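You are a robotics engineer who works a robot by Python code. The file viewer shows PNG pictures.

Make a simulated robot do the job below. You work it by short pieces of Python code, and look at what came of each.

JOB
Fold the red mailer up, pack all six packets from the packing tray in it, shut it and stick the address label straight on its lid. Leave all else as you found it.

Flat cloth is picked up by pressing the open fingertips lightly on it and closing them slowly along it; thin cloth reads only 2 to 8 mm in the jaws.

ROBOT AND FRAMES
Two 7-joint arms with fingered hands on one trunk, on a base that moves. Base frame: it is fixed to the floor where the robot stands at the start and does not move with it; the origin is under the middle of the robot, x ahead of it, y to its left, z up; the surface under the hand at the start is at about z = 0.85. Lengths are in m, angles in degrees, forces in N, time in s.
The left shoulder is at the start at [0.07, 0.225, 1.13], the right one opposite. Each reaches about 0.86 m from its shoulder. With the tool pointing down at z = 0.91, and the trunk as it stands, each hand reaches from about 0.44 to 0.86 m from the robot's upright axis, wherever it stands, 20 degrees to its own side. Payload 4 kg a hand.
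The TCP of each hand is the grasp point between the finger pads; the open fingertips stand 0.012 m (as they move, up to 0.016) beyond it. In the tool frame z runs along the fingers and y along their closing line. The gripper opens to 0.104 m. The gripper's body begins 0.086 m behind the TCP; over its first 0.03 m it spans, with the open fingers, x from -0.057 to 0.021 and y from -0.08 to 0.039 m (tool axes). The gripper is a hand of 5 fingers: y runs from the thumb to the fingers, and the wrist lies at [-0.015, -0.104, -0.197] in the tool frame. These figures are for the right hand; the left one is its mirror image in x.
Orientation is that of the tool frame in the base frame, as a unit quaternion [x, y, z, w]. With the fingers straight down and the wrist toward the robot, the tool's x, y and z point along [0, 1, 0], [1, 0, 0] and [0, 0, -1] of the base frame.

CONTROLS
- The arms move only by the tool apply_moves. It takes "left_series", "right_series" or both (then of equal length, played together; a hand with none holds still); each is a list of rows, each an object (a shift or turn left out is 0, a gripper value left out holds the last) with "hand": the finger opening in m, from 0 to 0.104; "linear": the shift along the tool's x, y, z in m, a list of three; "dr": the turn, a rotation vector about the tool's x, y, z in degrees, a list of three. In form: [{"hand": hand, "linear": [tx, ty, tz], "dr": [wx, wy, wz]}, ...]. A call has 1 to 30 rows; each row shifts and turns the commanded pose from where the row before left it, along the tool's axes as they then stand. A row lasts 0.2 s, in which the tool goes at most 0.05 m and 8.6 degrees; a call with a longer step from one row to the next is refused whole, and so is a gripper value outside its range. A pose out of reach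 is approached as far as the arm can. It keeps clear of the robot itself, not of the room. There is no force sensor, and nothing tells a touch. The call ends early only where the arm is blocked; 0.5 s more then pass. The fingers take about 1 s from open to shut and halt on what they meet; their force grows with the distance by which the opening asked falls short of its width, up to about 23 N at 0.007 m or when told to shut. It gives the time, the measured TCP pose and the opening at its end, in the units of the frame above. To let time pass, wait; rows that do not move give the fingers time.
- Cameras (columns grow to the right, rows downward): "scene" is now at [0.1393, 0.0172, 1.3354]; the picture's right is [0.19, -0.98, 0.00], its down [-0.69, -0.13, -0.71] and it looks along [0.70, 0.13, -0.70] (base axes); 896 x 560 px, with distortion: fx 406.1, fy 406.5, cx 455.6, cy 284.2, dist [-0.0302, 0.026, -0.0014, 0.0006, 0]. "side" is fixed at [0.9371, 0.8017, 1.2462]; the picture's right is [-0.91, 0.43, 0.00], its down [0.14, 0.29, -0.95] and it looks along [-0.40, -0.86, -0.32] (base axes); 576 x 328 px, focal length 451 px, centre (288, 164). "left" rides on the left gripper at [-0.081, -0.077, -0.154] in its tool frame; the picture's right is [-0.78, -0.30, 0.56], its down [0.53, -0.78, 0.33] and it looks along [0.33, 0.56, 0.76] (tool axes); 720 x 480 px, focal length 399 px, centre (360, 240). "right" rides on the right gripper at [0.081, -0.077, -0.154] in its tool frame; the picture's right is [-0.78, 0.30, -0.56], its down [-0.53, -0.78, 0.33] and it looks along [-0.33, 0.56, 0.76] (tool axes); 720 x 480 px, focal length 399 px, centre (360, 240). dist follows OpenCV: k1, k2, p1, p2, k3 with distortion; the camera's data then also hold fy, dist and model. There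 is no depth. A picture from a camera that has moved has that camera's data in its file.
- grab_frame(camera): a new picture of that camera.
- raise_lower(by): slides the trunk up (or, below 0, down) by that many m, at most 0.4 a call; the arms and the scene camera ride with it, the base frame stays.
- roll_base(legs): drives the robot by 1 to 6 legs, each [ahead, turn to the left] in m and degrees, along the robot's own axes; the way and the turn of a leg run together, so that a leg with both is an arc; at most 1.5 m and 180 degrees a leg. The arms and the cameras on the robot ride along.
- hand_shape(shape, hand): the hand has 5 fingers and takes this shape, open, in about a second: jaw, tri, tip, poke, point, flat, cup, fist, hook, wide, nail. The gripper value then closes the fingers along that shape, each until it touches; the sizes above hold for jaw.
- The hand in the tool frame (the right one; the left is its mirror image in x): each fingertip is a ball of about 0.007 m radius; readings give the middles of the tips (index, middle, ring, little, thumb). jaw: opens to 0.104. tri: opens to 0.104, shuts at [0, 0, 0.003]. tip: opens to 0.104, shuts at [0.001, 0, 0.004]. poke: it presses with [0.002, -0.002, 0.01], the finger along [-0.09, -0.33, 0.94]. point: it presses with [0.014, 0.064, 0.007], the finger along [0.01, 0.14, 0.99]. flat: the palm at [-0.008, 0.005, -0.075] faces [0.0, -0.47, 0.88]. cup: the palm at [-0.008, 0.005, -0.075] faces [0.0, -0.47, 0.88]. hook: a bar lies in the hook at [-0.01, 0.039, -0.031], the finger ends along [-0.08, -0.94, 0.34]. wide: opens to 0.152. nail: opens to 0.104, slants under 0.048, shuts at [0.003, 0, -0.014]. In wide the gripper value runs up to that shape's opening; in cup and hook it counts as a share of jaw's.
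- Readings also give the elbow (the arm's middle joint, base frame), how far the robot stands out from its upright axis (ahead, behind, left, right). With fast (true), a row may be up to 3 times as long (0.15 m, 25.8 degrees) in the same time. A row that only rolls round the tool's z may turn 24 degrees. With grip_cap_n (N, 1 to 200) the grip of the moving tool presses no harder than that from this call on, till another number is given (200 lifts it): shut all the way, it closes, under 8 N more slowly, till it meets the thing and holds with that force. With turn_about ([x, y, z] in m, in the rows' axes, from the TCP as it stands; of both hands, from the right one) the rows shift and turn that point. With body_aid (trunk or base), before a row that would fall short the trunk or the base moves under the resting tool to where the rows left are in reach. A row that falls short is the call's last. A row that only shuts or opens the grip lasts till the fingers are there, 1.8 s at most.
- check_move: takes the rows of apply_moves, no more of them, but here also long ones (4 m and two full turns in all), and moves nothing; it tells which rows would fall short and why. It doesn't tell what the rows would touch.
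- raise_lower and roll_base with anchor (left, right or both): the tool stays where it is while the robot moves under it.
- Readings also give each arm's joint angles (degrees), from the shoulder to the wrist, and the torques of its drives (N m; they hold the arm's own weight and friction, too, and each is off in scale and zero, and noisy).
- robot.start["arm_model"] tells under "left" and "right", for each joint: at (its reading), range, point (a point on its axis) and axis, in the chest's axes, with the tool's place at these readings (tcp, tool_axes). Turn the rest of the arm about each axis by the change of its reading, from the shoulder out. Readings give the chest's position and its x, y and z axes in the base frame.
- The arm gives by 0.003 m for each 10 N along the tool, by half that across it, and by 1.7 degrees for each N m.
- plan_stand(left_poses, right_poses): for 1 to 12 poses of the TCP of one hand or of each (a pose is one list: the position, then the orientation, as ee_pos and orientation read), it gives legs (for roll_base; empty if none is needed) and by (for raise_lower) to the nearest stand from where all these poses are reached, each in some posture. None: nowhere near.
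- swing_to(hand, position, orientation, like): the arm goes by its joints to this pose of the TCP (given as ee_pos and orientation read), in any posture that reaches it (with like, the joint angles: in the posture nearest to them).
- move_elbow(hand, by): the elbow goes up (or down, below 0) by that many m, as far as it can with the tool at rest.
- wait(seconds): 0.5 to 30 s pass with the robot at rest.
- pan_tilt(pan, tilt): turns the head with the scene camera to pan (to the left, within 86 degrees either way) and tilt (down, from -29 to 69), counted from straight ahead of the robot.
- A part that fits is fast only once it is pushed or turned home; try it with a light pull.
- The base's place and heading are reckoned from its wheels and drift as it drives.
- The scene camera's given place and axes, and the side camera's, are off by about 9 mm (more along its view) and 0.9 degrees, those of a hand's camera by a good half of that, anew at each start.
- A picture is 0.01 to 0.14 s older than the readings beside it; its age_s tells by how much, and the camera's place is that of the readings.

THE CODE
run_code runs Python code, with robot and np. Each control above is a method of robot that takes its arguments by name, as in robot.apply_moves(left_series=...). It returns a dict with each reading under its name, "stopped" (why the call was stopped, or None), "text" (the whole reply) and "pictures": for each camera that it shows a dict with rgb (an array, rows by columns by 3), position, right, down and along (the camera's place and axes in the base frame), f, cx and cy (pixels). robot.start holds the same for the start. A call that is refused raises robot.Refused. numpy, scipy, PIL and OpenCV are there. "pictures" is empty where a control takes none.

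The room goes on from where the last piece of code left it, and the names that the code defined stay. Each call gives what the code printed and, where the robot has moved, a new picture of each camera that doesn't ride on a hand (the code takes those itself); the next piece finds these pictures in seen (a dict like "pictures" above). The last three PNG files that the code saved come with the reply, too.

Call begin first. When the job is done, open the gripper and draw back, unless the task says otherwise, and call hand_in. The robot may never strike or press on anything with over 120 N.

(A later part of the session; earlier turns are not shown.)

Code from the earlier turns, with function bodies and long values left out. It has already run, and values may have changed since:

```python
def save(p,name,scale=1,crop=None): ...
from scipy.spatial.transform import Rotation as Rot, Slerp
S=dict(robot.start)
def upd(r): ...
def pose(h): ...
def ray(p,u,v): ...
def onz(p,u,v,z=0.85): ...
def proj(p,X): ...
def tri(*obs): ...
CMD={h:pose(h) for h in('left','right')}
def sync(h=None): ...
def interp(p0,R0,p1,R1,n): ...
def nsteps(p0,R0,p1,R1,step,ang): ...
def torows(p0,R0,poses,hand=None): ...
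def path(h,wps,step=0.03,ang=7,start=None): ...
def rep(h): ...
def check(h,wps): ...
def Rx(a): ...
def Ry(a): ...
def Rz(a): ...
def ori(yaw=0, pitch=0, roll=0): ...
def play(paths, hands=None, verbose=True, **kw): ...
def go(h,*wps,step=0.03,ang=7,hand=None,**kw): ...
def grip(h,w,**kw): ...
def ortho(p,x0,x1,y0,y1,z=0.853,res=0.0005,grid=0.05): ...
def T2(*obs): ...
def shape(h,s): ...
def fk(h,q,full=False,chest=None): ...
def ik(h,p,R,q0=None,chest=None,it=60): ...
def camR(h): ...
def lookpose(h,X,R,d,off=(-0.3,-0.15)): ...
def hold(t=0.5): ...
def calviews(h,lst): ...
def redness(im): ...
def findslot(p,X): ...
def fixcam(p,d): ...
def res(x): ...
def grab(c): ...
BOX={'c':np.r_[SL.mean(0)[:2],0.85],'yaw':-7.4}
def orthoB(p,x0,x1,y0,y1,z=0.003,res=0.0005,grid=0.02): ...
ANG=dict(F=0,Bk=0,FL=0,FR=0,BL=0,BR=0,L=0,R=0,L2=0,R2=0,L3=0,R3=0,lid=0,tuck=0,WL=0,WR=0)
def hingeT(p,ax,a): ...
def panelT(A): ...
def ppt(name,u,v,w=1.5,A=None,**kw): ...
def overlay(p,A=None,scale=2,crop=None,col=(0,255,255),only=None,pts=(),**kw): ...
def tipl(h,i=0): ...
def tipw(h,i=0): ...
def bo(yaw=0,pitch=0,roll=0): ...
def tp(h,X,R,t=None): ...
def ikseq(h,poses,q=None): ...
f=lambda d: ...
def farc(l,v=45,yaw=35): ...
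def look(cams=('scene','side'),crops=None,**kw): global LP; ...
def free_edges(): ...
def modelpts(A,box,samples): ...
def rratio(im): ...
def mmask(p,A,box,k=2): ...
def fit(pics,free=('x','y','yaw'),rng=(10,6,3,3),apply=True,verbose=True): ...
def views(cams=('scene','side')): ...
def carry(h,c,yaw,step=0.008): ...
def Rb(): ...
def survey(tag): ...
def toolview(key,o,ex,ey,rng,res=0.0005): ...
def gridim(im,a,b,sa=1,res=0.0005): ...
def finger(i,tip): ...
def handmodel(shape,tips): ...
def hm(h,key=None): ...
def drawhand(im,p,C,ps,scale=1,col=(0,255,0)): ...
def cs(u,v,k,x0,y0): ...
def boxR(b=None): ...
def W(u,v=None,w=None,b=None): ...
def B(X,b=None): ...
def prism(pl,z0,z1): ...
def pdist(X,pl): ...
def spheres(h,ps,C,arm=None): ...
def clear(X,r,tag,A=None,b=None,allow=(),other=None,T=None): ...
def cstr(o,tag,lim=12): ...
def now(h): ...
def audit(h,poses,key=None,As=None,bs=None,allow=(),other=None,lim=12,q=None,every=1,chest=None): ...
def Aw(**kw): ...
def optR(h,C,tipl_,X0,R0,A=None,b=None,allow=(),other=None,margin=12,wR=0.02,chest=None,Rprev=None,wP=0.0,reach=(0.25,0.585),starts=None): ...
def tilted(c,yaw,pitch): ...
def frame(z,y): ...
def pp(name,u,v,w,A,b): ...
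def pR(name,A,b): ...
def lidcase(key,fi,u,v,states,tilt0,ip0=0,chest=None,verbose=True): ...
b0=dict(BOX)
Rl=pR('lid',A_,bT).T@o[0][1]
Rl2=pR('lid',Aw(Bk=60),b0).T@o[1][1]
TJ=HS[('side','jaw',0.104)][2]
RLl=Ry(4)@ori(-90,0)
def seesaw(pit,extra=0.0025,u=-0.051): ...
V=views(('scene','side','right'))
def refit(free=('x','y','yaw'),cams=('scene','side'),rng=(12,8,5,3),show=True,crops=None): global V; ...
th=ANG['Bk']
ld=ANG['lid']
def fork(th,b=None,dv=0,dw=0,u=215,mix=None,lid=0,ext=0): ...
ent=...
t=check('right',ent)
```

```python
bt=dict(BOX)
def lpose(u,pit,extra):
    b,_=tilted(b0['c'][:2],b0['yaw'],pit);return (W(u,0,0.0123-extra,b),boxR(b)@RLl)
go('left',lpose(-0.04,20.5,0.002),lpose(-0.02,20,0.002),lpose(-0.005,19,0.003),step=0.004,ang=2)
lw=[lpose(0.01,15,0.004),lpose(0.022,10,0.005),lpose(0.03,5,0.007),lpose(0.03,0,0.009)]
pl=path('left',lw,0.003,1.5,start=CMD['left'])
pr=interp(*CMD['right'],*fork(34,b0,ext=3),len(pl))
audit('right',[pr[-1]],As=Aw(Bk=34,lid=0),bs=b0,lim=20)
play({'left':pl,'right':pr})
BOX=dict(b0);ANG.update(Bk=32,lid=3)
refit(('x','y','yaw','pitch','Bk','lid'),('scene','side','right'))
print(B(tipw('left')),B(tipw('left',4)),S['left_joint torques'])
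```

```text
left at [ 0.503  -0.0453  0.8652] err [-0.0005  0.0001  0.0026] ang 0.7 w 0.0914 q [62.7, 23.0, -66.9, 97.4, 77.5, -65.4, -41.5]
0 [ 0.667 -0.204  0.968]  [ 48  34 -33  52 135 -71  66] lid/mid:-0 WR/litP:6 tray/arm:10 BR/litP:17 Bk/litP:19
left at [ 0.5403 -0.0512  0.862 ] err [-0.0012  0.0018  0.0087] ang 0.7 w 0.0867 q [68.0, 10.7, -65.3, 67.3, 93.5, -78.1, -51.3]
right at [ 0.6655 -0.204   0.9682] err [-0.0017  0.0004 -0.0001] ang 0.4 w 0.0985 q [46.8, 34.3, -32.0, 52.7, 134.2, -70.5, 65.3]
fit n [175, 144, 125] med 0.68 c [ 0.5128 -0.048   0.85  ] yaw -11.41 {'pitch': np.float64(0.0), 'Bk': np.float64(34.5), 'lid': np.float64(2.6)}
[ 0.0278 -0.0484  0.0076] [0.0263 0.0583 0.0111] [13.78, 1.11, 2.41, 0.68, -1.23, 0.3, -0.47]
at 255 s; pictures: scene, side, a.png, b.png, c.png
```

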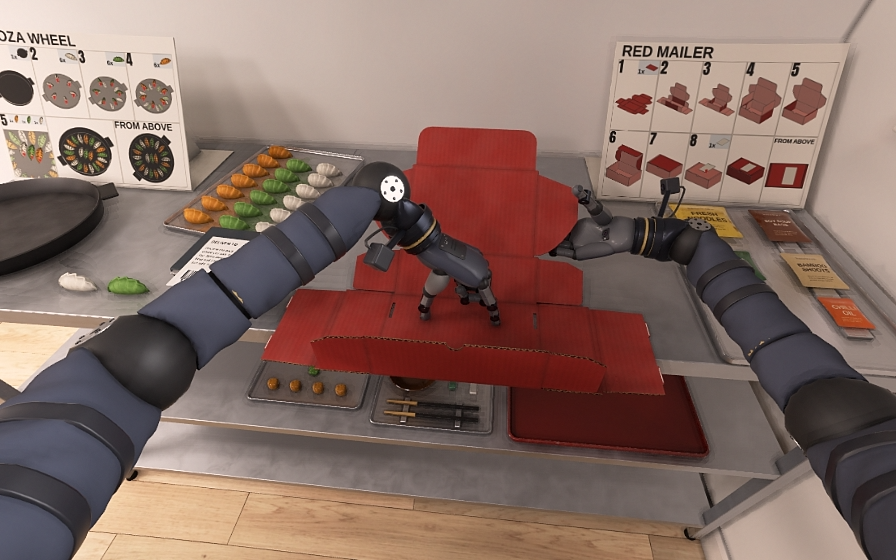

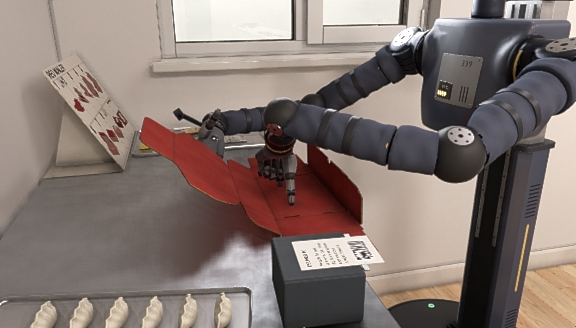

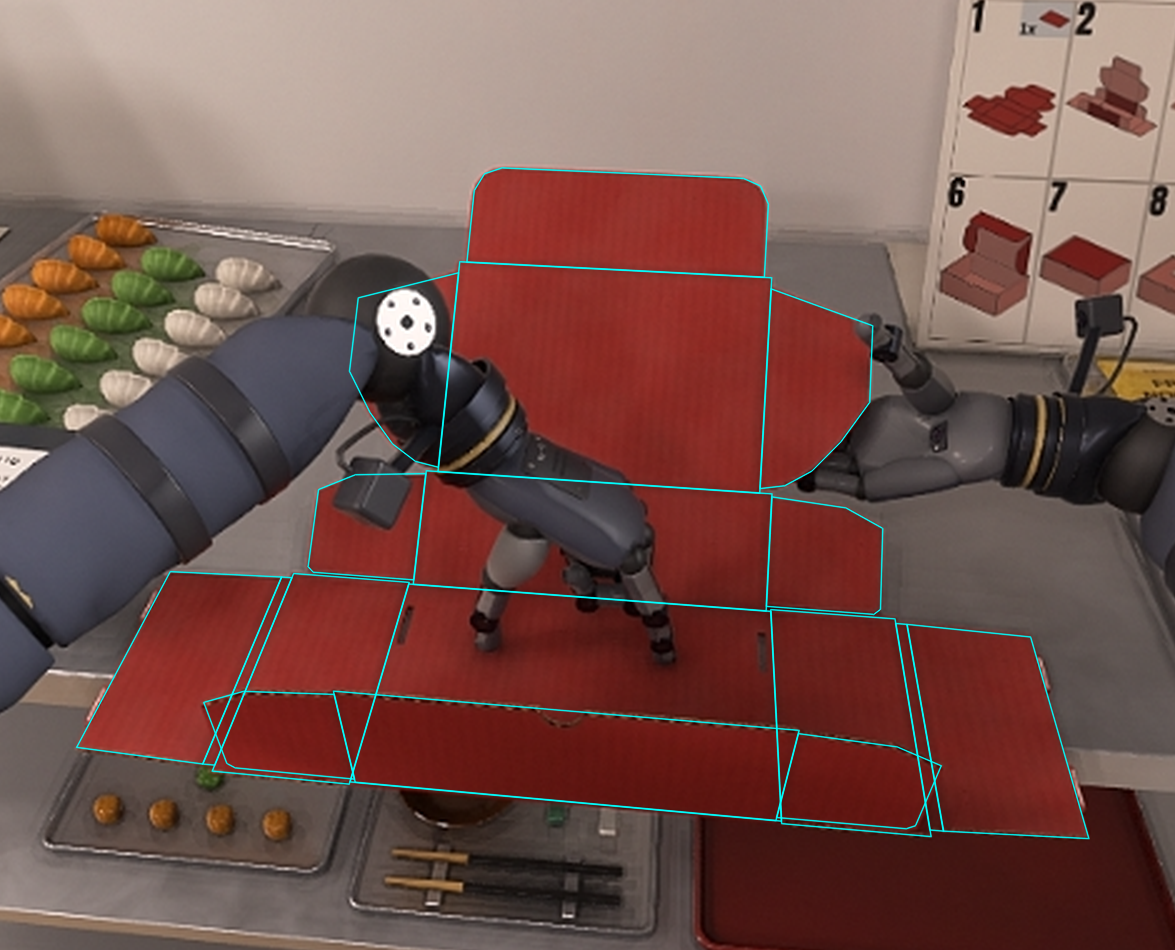

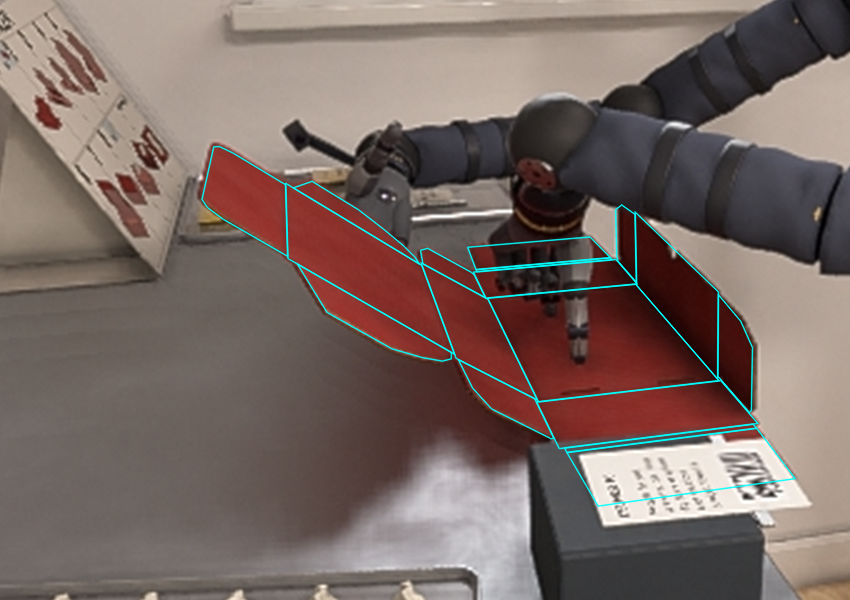

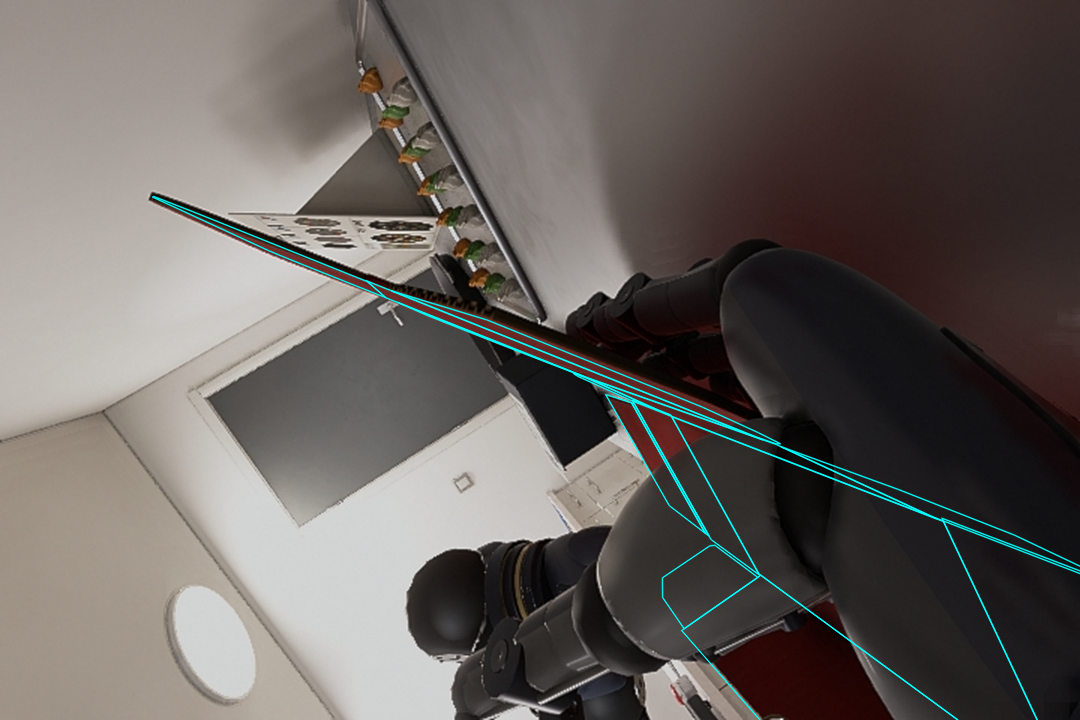

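```python
BOX['pitch']=0
X,r,tag=now('left')
for t in (60,70,75,80,85): print(t,cstr({k:v for k,v in clear(X,r,tag,Aw(Bk=t,lid=4)).items() if k not in('base','table')},tag,20))
RL2=Rb()@Ry(-14)@ori(-90,0)
pL=(CMD['left'][0],RL2)
X,r,tag=spheres('left',(pose('left')[0],RL2),hm('left'))
for t in (80,90,95,100): print(t,cstr({k:v for k,v in clear(X,r,tag,Aw(Bk=t,lid=4)).items() if k not in('base','table')},tag,20))
sw=[fork(t,ext=max(0,3-(t-34)/8)) for t in range(40,91,10)]
audit('right',sw,As=[Aw(Bk=t,lid=0) for t in range(40,91,10)],other=(X,r),lim=20)
print(check('right',sw)[:80]);print(check('left',[(pose('left')[0],RL2)])[:80])
```

```text
60 
70 Bk/litP:14 lid/litP:17
75 lid/litP:9 Bk/litP:9
80 lid/litP:1 Bk/litP:3 WL/wrist:8 tuck/wrist:15
85 WL/wrist:-9 lid/wrist:-9 Bk/litP:-4 tuck/wrist:-2
80 
90 Bk/litP:11 lid/litP:12
95 lid/litP:2 Bk/litP:5 WL/wrist:15 tuck/wrist:16
100 lid/litP:-7 WL/wrist:-4 tuck/wrist:-3 Bk/litP:-2
0 [ 0.656 -0.204  0.979]  [ 47  34 -31  53 134 -73  61] lid/ring:-0 WR/idx:6 tray/arm:18 BR/litP:19
1 [ 0.635 -0.201  0.994]  [ 47  35 -30  56 134 -76  53] lid/ring:-0 WR/lit:7
2 [ 0.612 -0.196  1.006]  [ 46  37 -29  60 133 -77  47] lid/ring:-0 WR/lit:7
3 [ 0.585 -0.191  1.012]  [ 42  39 -26  69 132 -74  41] lid/ring:-0 WR/lit:7
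4 [ 0.557 -0.185  1.013]  [ 37  41 -23  77 132 -71  34] lid/ring:-0 WR/lit:7
5 [ 0.53 -0.18  1.01]  [ 32  43 -20  85 131 -69  26] lid/ring:-0 WR/lit:7
every row is in reach
right fingertips at the last pose, as now bent (base frame
every row is in reach
left fingertips at the last pose, as now bent (base frame)
at 257 s; pictures: scene, side
```

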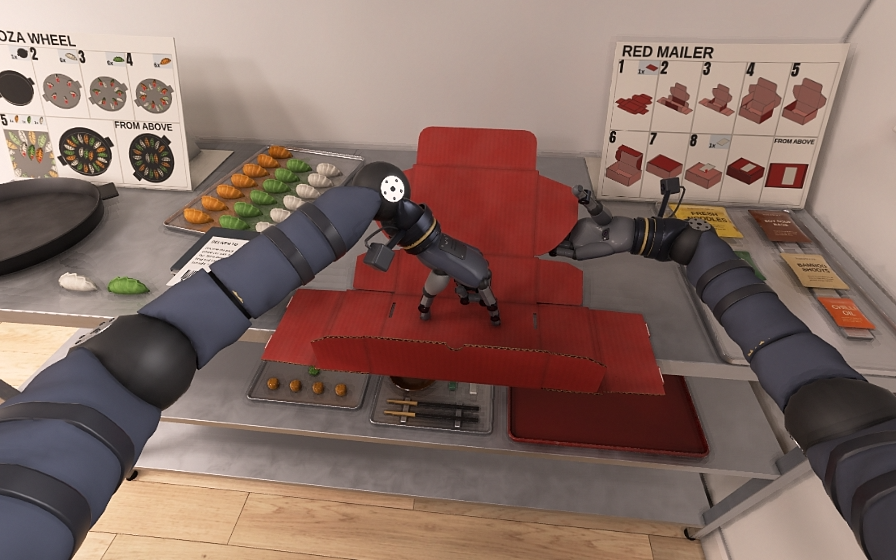

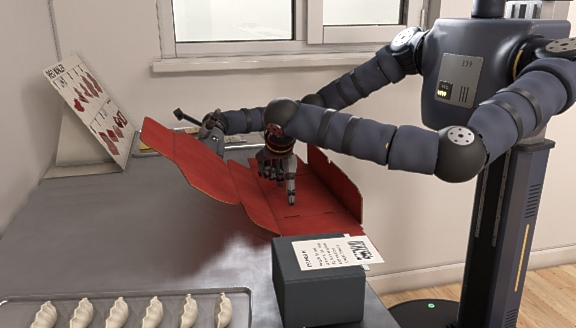

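```python
RL2=Rb()@Ry(-9)@ori(-90,0)
pr=path('right',[fork(t,ext=max(0,3-(t-34)/8),lid=1) for t in range(40,86,5)],0.008,3,start=CMD['right'])
pl=interp(*CMD['left'],CMD['left'][0]+[0,0,0.001],RL2,len(pr)-4)
play({'left':pl,'right':pr})
ANG.update(Bk=83,lid=4)
refit(('x','y','yaw','Bk','lid'),('scene','side','right'),show=False);save(overlay(V[1],scale=2.5),'c.png')
print(B(tipw('left')),B(tipw('left',4)),S['left_joint torques'])
go('right',*[fork(t,ext=max(0,3-(t-34)/8)) for t in (75,65,55,45,38)],step=0.01,ang=4)
ANG.update(Bk=45,lid=0)
refit(('x','y','yaw','Bk','lid'),('scene','side'),rng=(20,12,6,3))
```

```text
left at [ 0.5403 -0.054   0.8626] err [-0.0012 -0.001   0.0083] ang 0.7 w 0.0859 q [65.3, 16.4, -65.8, 81.3, 85.0, -69.1, -49.5]
right at [ 0.5403 -0.1823  1.0128] err [-0.0018 -0.      0.0009] ang 0.4 w 0.0989 q [33.7, 42.2, -20.4, 82.3, 130.6, -69.4, 29.8]
fit n [191, 217, 141] med 0.72 c [ 0.5129 -0.0485  0.85  ] yaw -11.88 {'Bk': np.float64(83.9), 'lid': np.float64(4.8)}
[ 0.029  -0.0507  0.0086] [0.0266 0.0562 0.0113] [14.0, 1.84, 2.74, 1.02, -0.71, -0.41, -0.13]
right at [ 0.6593 -0.2064  0.9774] err [ 0.0003 -0.0001  0.0019] ang 0.2 w 0.1034 q [46.9, 34.9, -31.5, 53.9, 134.5, -71.1, 62.7]
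fit n [182, 144] med 0.68 c [ 0.5137 -0.0485  0.85  ] yaw -11.82 {'Bk': np.float64(52.1), 'lid': np.float64(-3.0)}
at 270 s; pictures: scene, side, c.png, a.png, b.png
```

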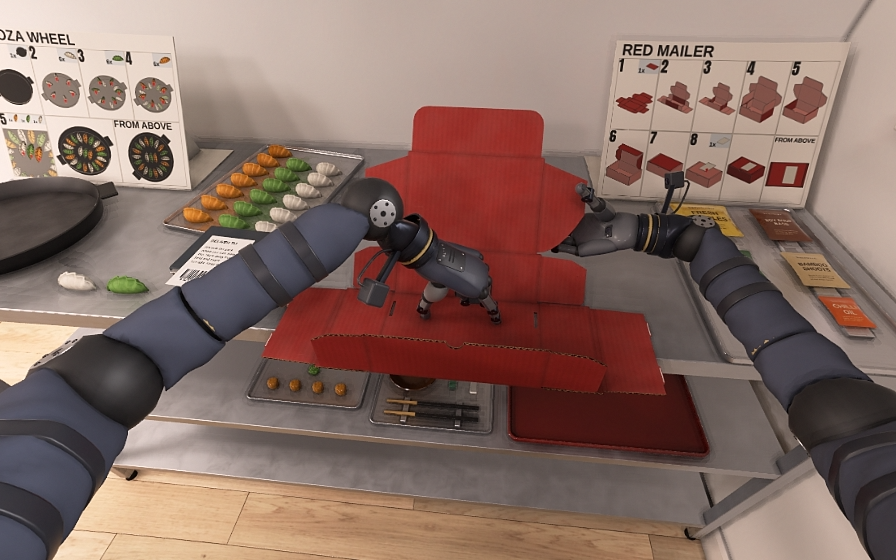

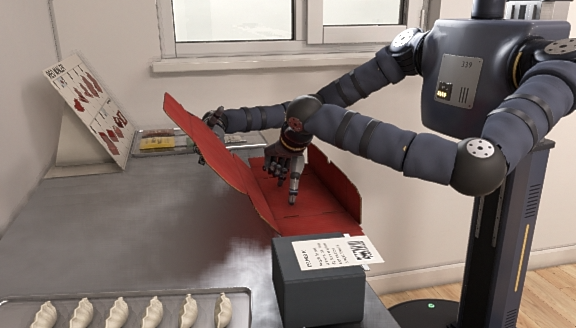

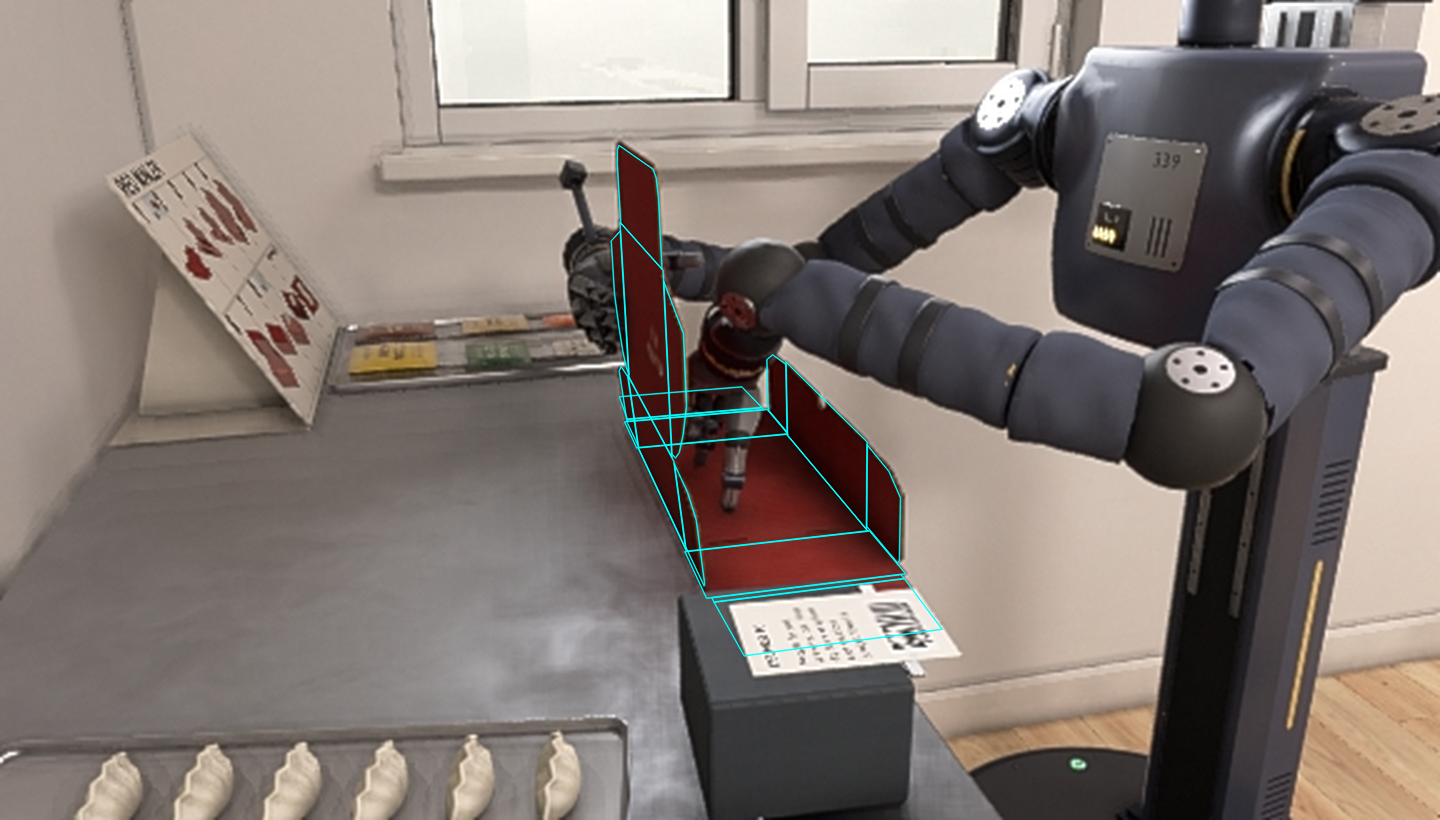

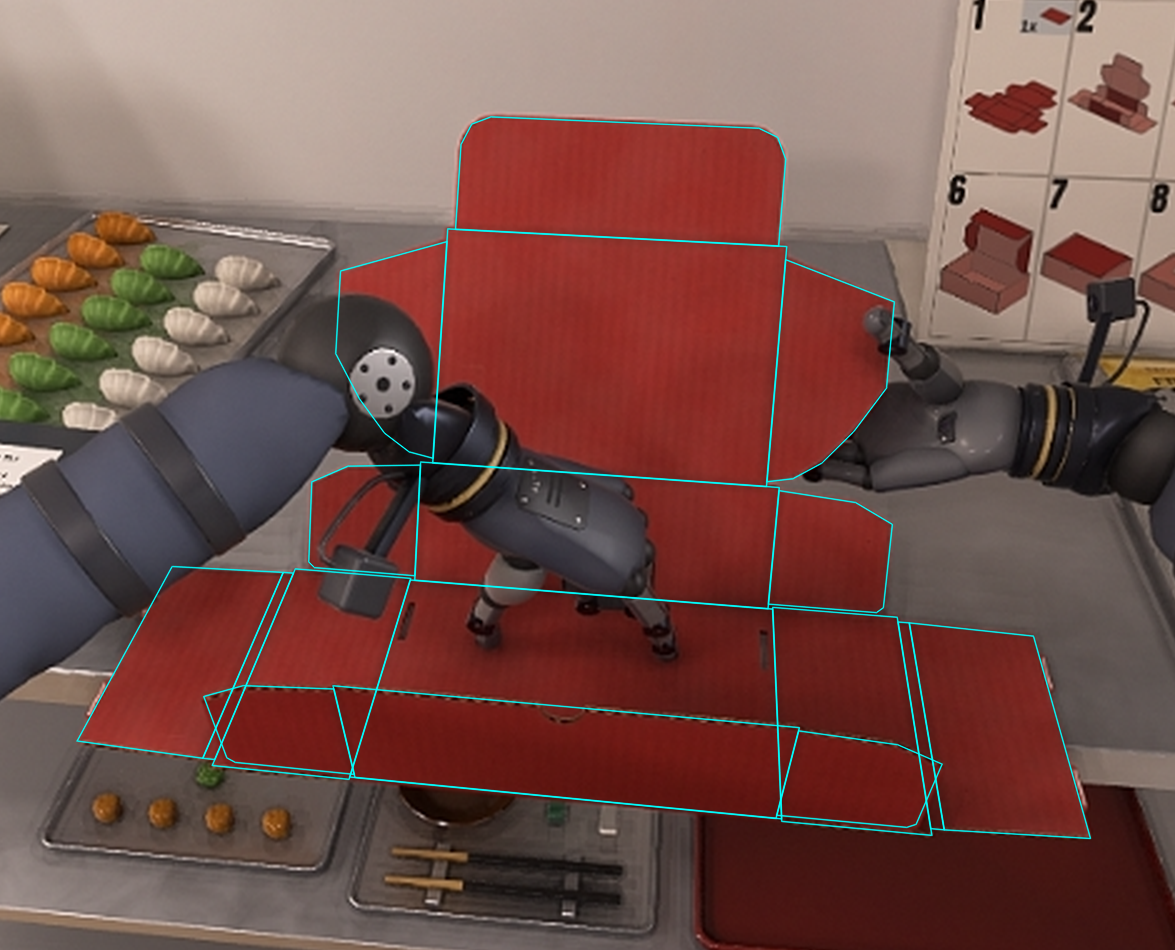

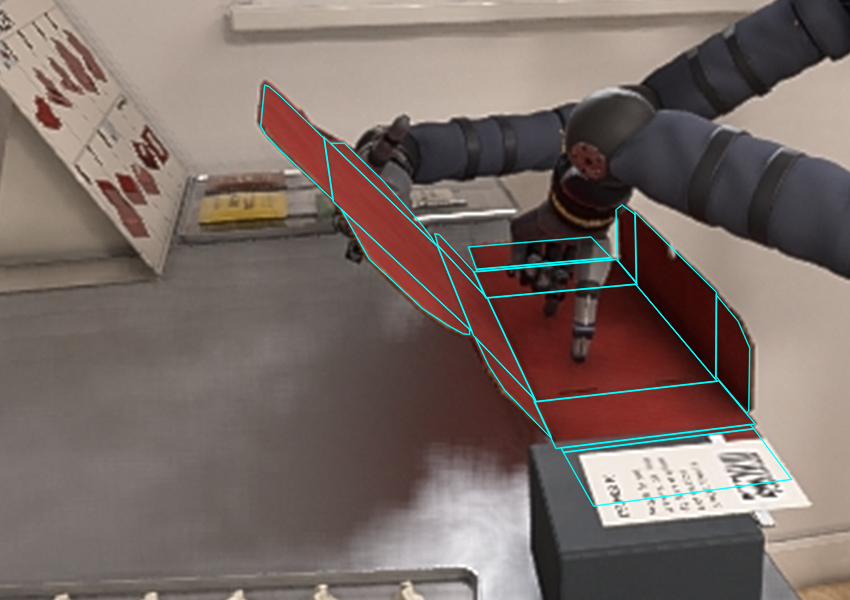

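```python
go('left',(CMD['left'][0]+[0,0,0.02],bo(-90,0)),step=0.008)
go('left',(W(0.01,0.03,0.09),bo(-85,0)))
shape('left','jaw');grip('left',0.056);print(S['left_fingertips'])
refit(('x','y','yaw','Bk','lid'),show=False)
RL=bo(-80,0)
hp=(W(0.024,0.243,0.0125),RL)
audit('left',[hp],As=Aw(Bk=132,lid=6),lim=30)
wps=[(W(0.01,0.2,0.10),RL),(W(0.024,0.243,0.09),RL),(W(0.024,0.243,0.02),RL)]
audit('left',path('left',wps,0.03,10),lim=20)
ths=range(60,141,10)
audit('right',[fork(t) for t in ths],As=[Aw(Bk=t,lid=0,F=95) for t in ths],lim=25)
print(check('right',[fork(t) for t in ths])[:80])
```

```text
left at [ 0.5413 -0.0534  0.8784] err [-0.0002 -0.0004  0.0041] ang 0.3 w 0.0947 q [68.8, 12.3, -64.8, 72.3, 91.2, -77.3, -49.4]
left at [ 0.5274 -0.0193  0.9424] err [-0.0022  0.0019  0.0024] ang 0.1 w 0.0946 q [72.8, 19.3, -62.0, 83.2, 93.5, -80.0, -38.5]
left w 0.0546
[[-0.0054, 0.0341, 0.0045], [0.0113, 0.0349, 0.0041], [0.0273, 0.0361, 0.0008], [0.0434, 0.0383, -0.0121], [0.0004, -0.0346, 0.0026]]
fit n [185, 142] med 0.70 c [ 0.5137 -0.0487  0.85  ] yaw -11.74 {'Bk': np.float64(52.0), 'lid': np.float64(-2.8)}
0 [0.587 0.184 0.862]  [ 65  37 -57  72  99 -82 -65] BL/midP:-4 L3/idx:-2 L2/idx:-0 table/idx:1 L/idx:5 printer/thbP:28
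0 [0.534 0.008 0.942]  [ 72  23 -61  84  95 -81 -40] 
1 [0.54  0.035 0.944]  [ 72  26 -60  84  96 -82 -42] 
2 [0.546 0.063 0.945]  [ 72  29 -59  84  97 -83 -44] 
3 [0.552 0.09  0.947]  [ 71  32 -58  83  98 -84 -46] 
4 [0.558 0.118 0.948]  [ 71  34 -57  82  99 -85 -49] 
5 [0.564 0.145 0.95 ]  [ 71  37 -56  81 100 -86 -51] 
6 [0.575 0.165 0.945]  [ 71  37 -56  77 101 -87 -55] 
7 [0.587 0.184 0.94 ]  [ 71  37 -55  73 101 -89 -59] 
8 [0.587 0.184 0.917]  [ 69  37 -56  73 100 -87 -61] 
9 [0.587 0.184 0.893]  [ 67  37 -56  73 100 -85 -62] 
10 [0.587 0.184 0.87 ]  [ 65  37 -57  72  99 -83 -64] L3/idx:6 L2/idx:6 table/idx:9 L/idx:10
0 [ 0.612 -0.198  1.006]  [ 46  37 -29  61 133 -77  47] lid/ring:-2 WR/ring:7 Bk/lit:23
1 [ 0.585 -0.192  1.012]  [ 42  40 -26  70 133 -73  41] lid/ring:-2 WR/ring:7 Bk/lit:23
2 [ 0.557 -0.186  1.013]  [ 37  42 -23  78 132 -71  34] lid/ring:-2 WR/ring:7 Bk/lit:23
3 [ 0.53  -0.181  1.01 ]  [ 32  43 -20  85 131 -68  26] lid/ring:-2 WR/ring:7 Bk/lit:23
4 [ 0.503 -0.175  1.002]  [ 26  44 -16  91 130 -66  18] lid/ring:-2 WR/ring:7 Bk/lit:23
5 [ 0.479 -0.17   0.989]  [ 20  45 -13  97 129 -65   8] lid/ring:-2 WR/ring:7 Bk/lit:23
6 [ 0.457 -0.165  0.972]  [ 15  44  -9 101 128 -64  -2] lid/ring:-2 WR/ring:7 Bk/lit:23
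7 [ 0.438 -0.162  0.951]  [  9  43  -6 104 126 -64 -12] lid/ring:-2 WR/ring:7 FR/thb:11 Bk/lit:23 tray/arm:24
8 [ 0.423 -0.158  0.928]  [  4  40  -4 106 125 -65 -24] lid/ring:-2 FR/thbP:3 WR/ring:7 tray/arm:12 Bk/lit:23
every row is in reach
right fingertips at the last pose, as now bent (base frame
at 277 s; pictures: scene, side
```

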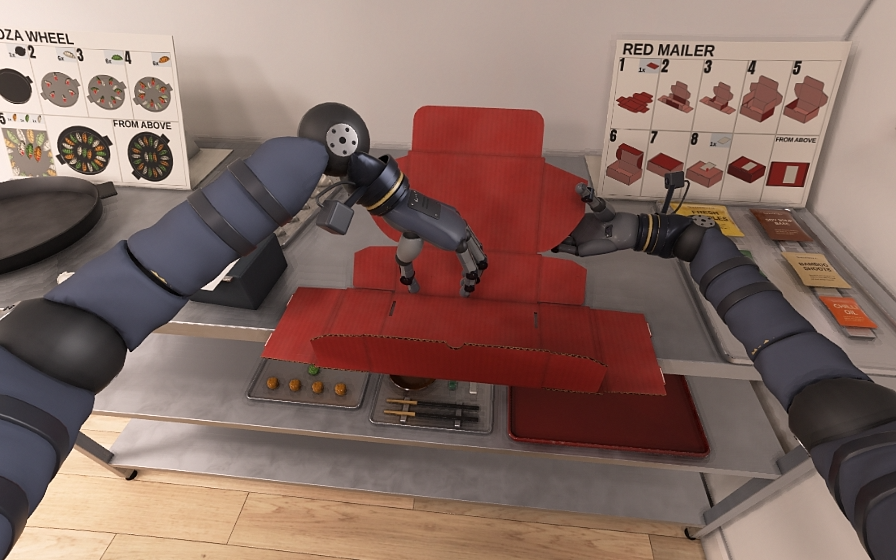

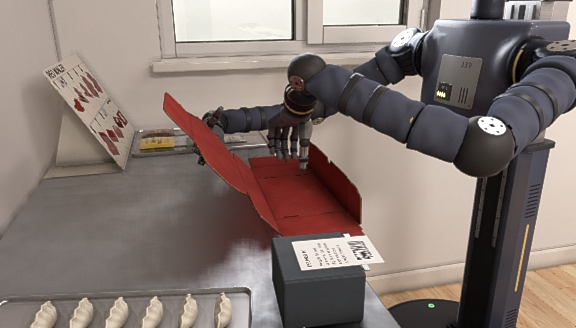

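```python
def fork(th,b=None,dv=0,dw=0,u=215,mix=None,lid=0,ext=0,ip=0):
    b=b or BOX;A=Aw(Bk=th,lid=lid);a=np.clip((th-10)/50,0,1) if mix is None else mix
    Rloc=Rz(ip)@Rx(-ext)@Rl@Rot.from_rotvec(a*Rot.from_matrix(Rl.T@Rl2).as_rotvec()).as_matrix()
    R=pR('lid',A,b)@Rloc;return (pp('lid',u,-88+dv,-7+dw,A,b)-R@TJ[1],R)
def fk2(t): 
    a=np.clip((t-85)/35,0,1);return fork(t,ip=12*a,ext=-8*a,lid=2)
for yaw,v,u in[(-80,0.25,0.024),(-60,0.25,0.022),(-45,0.248,0.022)]:
    audit('left',[(W(u,v,0.0125),bo(yaw,0))],key=('jaw',0.048),As=Aw(Bk=132,lid=6),lim=30)
ths=range(80,141,10)
audit('right',[fk2(t) for t in ths],As=[Aw(Bk=t,lid=2,F=95) for t in ths],lim=35)
print(check('right',[fk2(t) for t in range(50,141,10)])[:80])
```

```text
0 [0.588 0.191 0.862]  [ 65  37 -57  71  99 -83 -66] L3/idx:-1 table/idx:2 BL/midP:4 L2/mid:10 L/midP:14 printer/thbP:22
0 [0.586 0.192 0.862]  [ 61  43 -57  83  92 -71 -43] L3/idx:-1 table/idx:2 L2/idx:12 BL/idxP:15 L/idx:18 printer/palm:26
0 [0.586 0.19  0.862]  [ 60  47 -58  90  83 -64 -22] L3/idx:-1 table/idx:2 L2/idx:14 BL/idxP:19 L/idx:20 printer/palm:23
0 [ 0.554 -0.186  1.013]  [ 36  42 -23  79 132 -70  32] lid/ring:-2 WR/ring:7 Bk/lit:23 BR/lit:25 tray/arm:33
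1 [ 0.528 -0.18   1.01 ]  [ 33  44 -20  85 130 -69  25] lid/ring:-2 WR/ring:7 Bk/lit:24 BR/lit:26
2 [ 0.502 -0.175  1.004]  [ 30  46 -19  91 127 -69  20] lid/ring:-1 WR/ring:6 Bk/lit:26 BR/lit:28
3 [ 0.478 -0.17   0.994]  [ 27  49 -18  98 124 -67  14] lid/ring:-1 WR/ring:6 Bk/lit:27 BR/lit:29
4 [ 0.455 -0.166  0.98 ]  [ 23  52 -16 106 120 -64   9] lid/ring:-1 WR/ring:5 Bk/lit:29 BR/lit:31
5 [ 0.435 -0.161  0.959]  [ 14  53 -12 111 118 -59   0] lid/ring:-1 WR/ring:5 FR/thb:25 Bk/lit:29 BR/lit:31
6 [ 0.419 -0.158  0.934]  [  6  53  -7 116 115 -55 -11] lid/ring:-1 WR/ring:5 FR/thbP:20 Bk/lit:29 BR/lit:31
every row is in reach
right fingertips at the last pose, as now bent (base frame
at 277 s; pictures: scene, side
```

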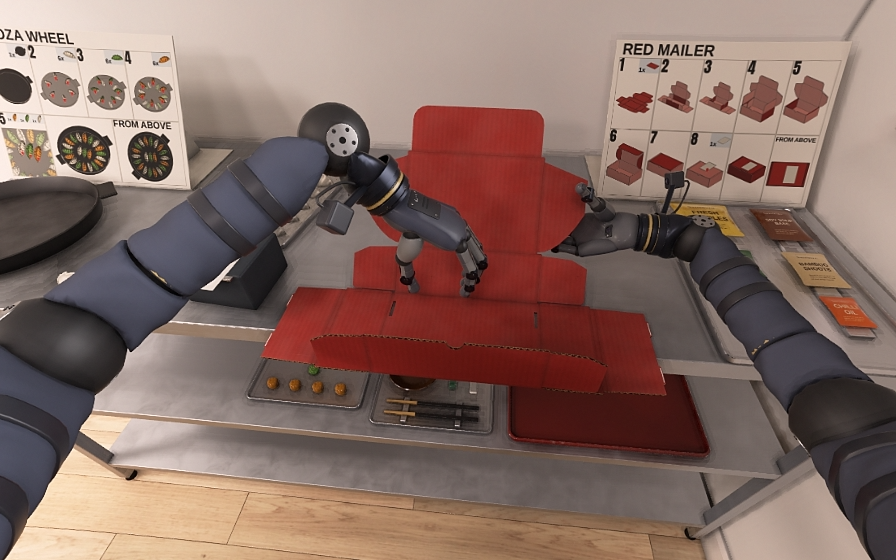

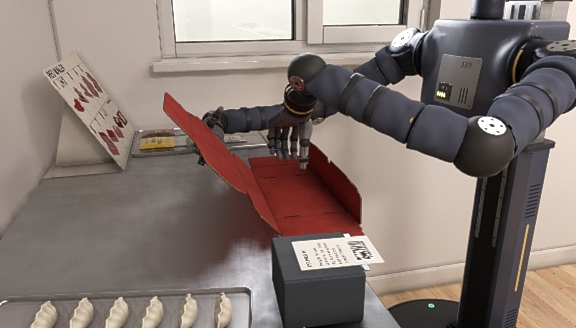

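```python
RL=bo(-55,0)
audit('left',[(W(0.026,0.243,0.0125),RL)],As=Aw(Bk=132,lid=6),lim=30)
go('left',(W(0.01,0.2,0.11),RL),(W(0.026,0.243,0.10),RL),(W(0.026,0.243,0.02),RL))
print(S['left_joint torques'])
go('left',(W(0.026,0.243,0.001),RL),step=0.005);print(S['left_joint torques'],[B(tipw('left',i)) for i in (0,1,4)])
go('right',*[fork(t,ext=max(0,3-(t-34)/8)) for t in (45,55)],*[fk2(t) for t in range(65,106,5)],step=0.009,ang=4)
ANG.update(Bk=102,lid=5,F=95)
refit(('x','y','yaw','Bk','lid'),('scene','side','left'));print(S['right_elbow'])
```

```text
0 [0.589 0.184 0.862]  [ 61  44 -57  85  89 -68 -36] L3/idx:-2 table/idx:1 L2/idx:2 L/idx:8 BL/idxP:9 printer/palm:27
left at [0.5868 0.1841 0.8716] err [-0.0018  0.0002  0.0016] ang 0.4 w 0.055 q [61.6, 43.8, -57.2, 85.4, 89.6, -68.8, -35.3]
[17.17, 4.26, 7.04, 2.66, 0.46, 0.55, -0.09]
left at [0.5882 0.1832 0.8639] err [-0.0004 -0.0007  0.0129] ang 0.6 w 0.0552 q [60.8, 43.4, -57.2, 84.5, 89.0, -67.9, -36.1]
[7.61, 2.71, 0.06, 0.23, -0.71, -0.51, -0.33] [array([0.0388, 0.2123, 0.0106]), array([0.054 , 0.2202, 0.0097]), array([0.0046, 0.2722, 0.0106])]
right at [ 0.4884 -0.1732  1.0013] err [-0.0016 -0.0003  0.0019] ang 0.5 w 0.1035 q [28.8, 47.0, -17.8, 94.7, 124.7, -68.3, 17.5]
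fit n [192, 180, 42] med 0.64 c [ 0.5071 -0.0472  0.85  ] yaw -13.28 {'Bk': np.float64(100.6), 'lid': np.float64(4.3)}
[0.1976, -0.463, 0.9391]
at 286 s; pictures: scene, side, a.png, b.png, c.png
```

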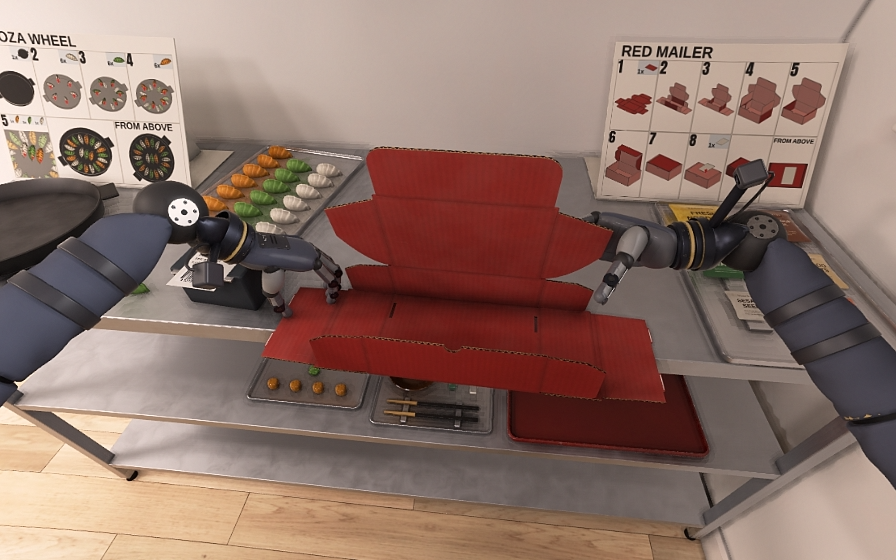

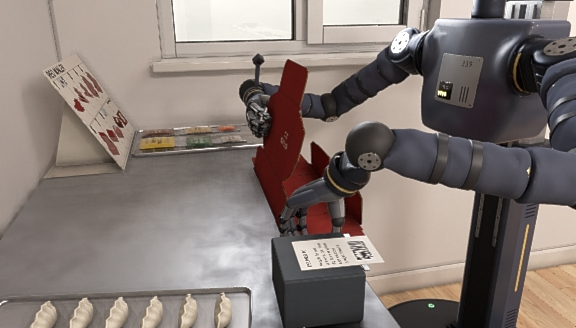

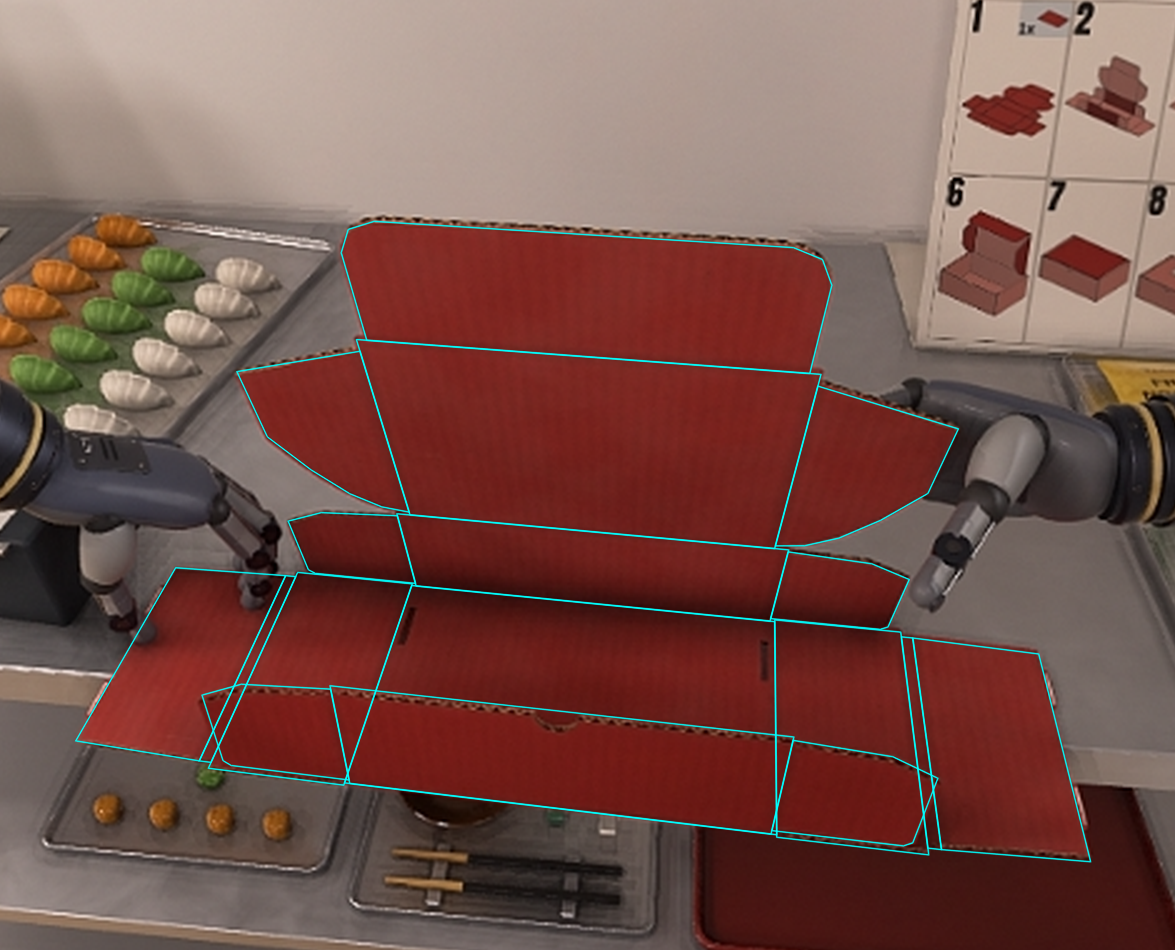

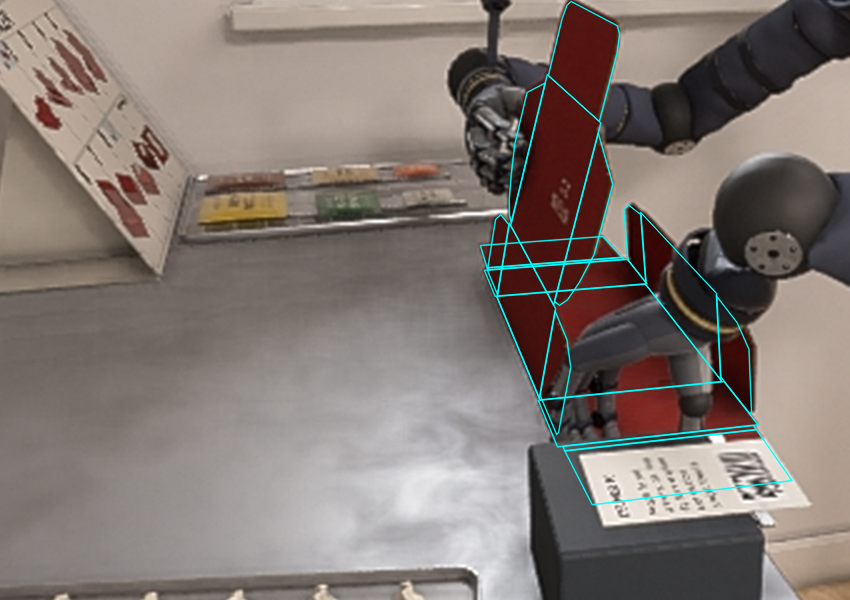

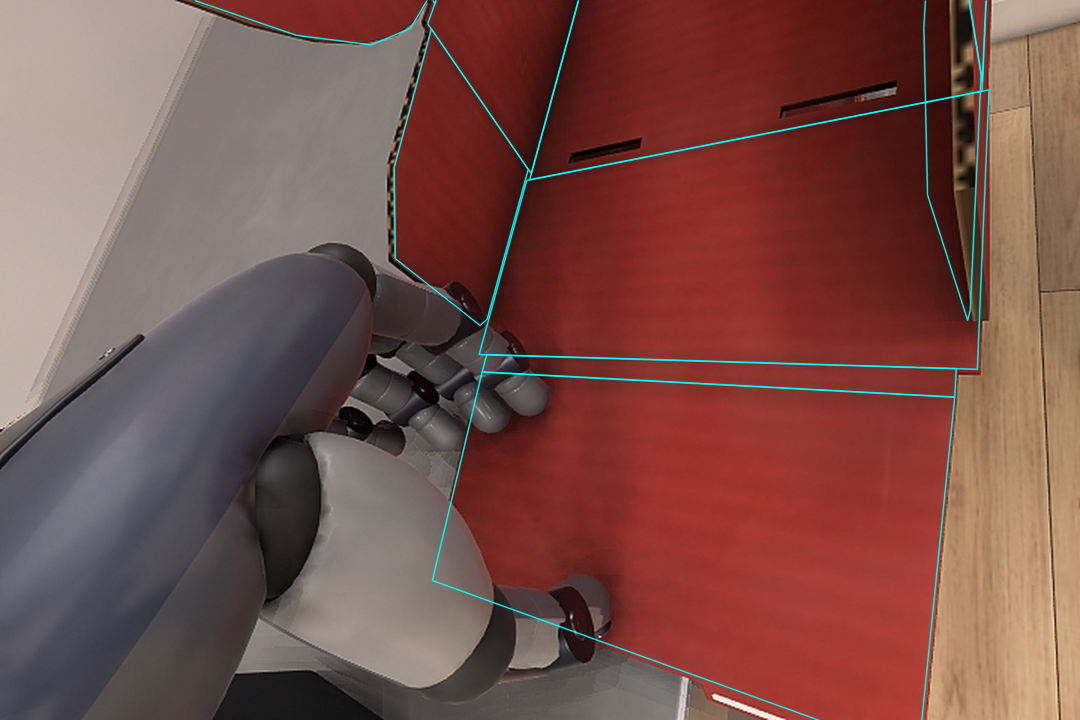

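```python
ANG['F']=92
go('right',*[fk2(t) for t in (110,115,120,125,130,133)],step=0.012,ang=5)
V1=views(('scene','side'))
go('right',*[fk2(t) for t in (120,110,100,90,80,70)],step=0.014,ang=6)
ANG.update(Bk=128,lid=5);fit(V1,('x','y','yaw','Bk','lid'),rng=(12,8,5,3));save(overlay(V1[1],scale=2.5),'c.png')
hold(1)
ANG.update(Bk=92,lid=0)
refit(('x','y','yaw','Bk','lid'),('scene','side'),rng=(20,12,6,3));print(S['right_elbow'])
```

```text
right at [ 0.4193 -0.1571  0.9534] err [-0.0009 -0.0008  0.0017] ang 0.4 w 0.1033 q [8.3, 53.7, -8.2, 116.3, 115.2, -55.1, -1.5]
right at [ 0.5712 -0.1909  1.0126] err [-0.0004  0.0008  0.0008] ang 0.2 w 0.1034 q [38.2, 41.7, -24.6, 75.6, 132.5, -69.8, 40.5]
fit n [324, 134] med 0.53 c [ 0.5064 -0.0466  0.85  ] yaw -13.55 {'Bk': np.float64(130.3), 'lid': np.float64(3.0)}
fit n [197, 204] med 0.68 c [ 0.5065 -0.0463  0.85  ] yaw -13.64 {'Bk': np.float64(84.5), 'lid': np.float64(1.6)}
[0.2382, -0.4389, 0.9447]
at 294 s; pictures: scene, side, c.png, a.png, b.png
```

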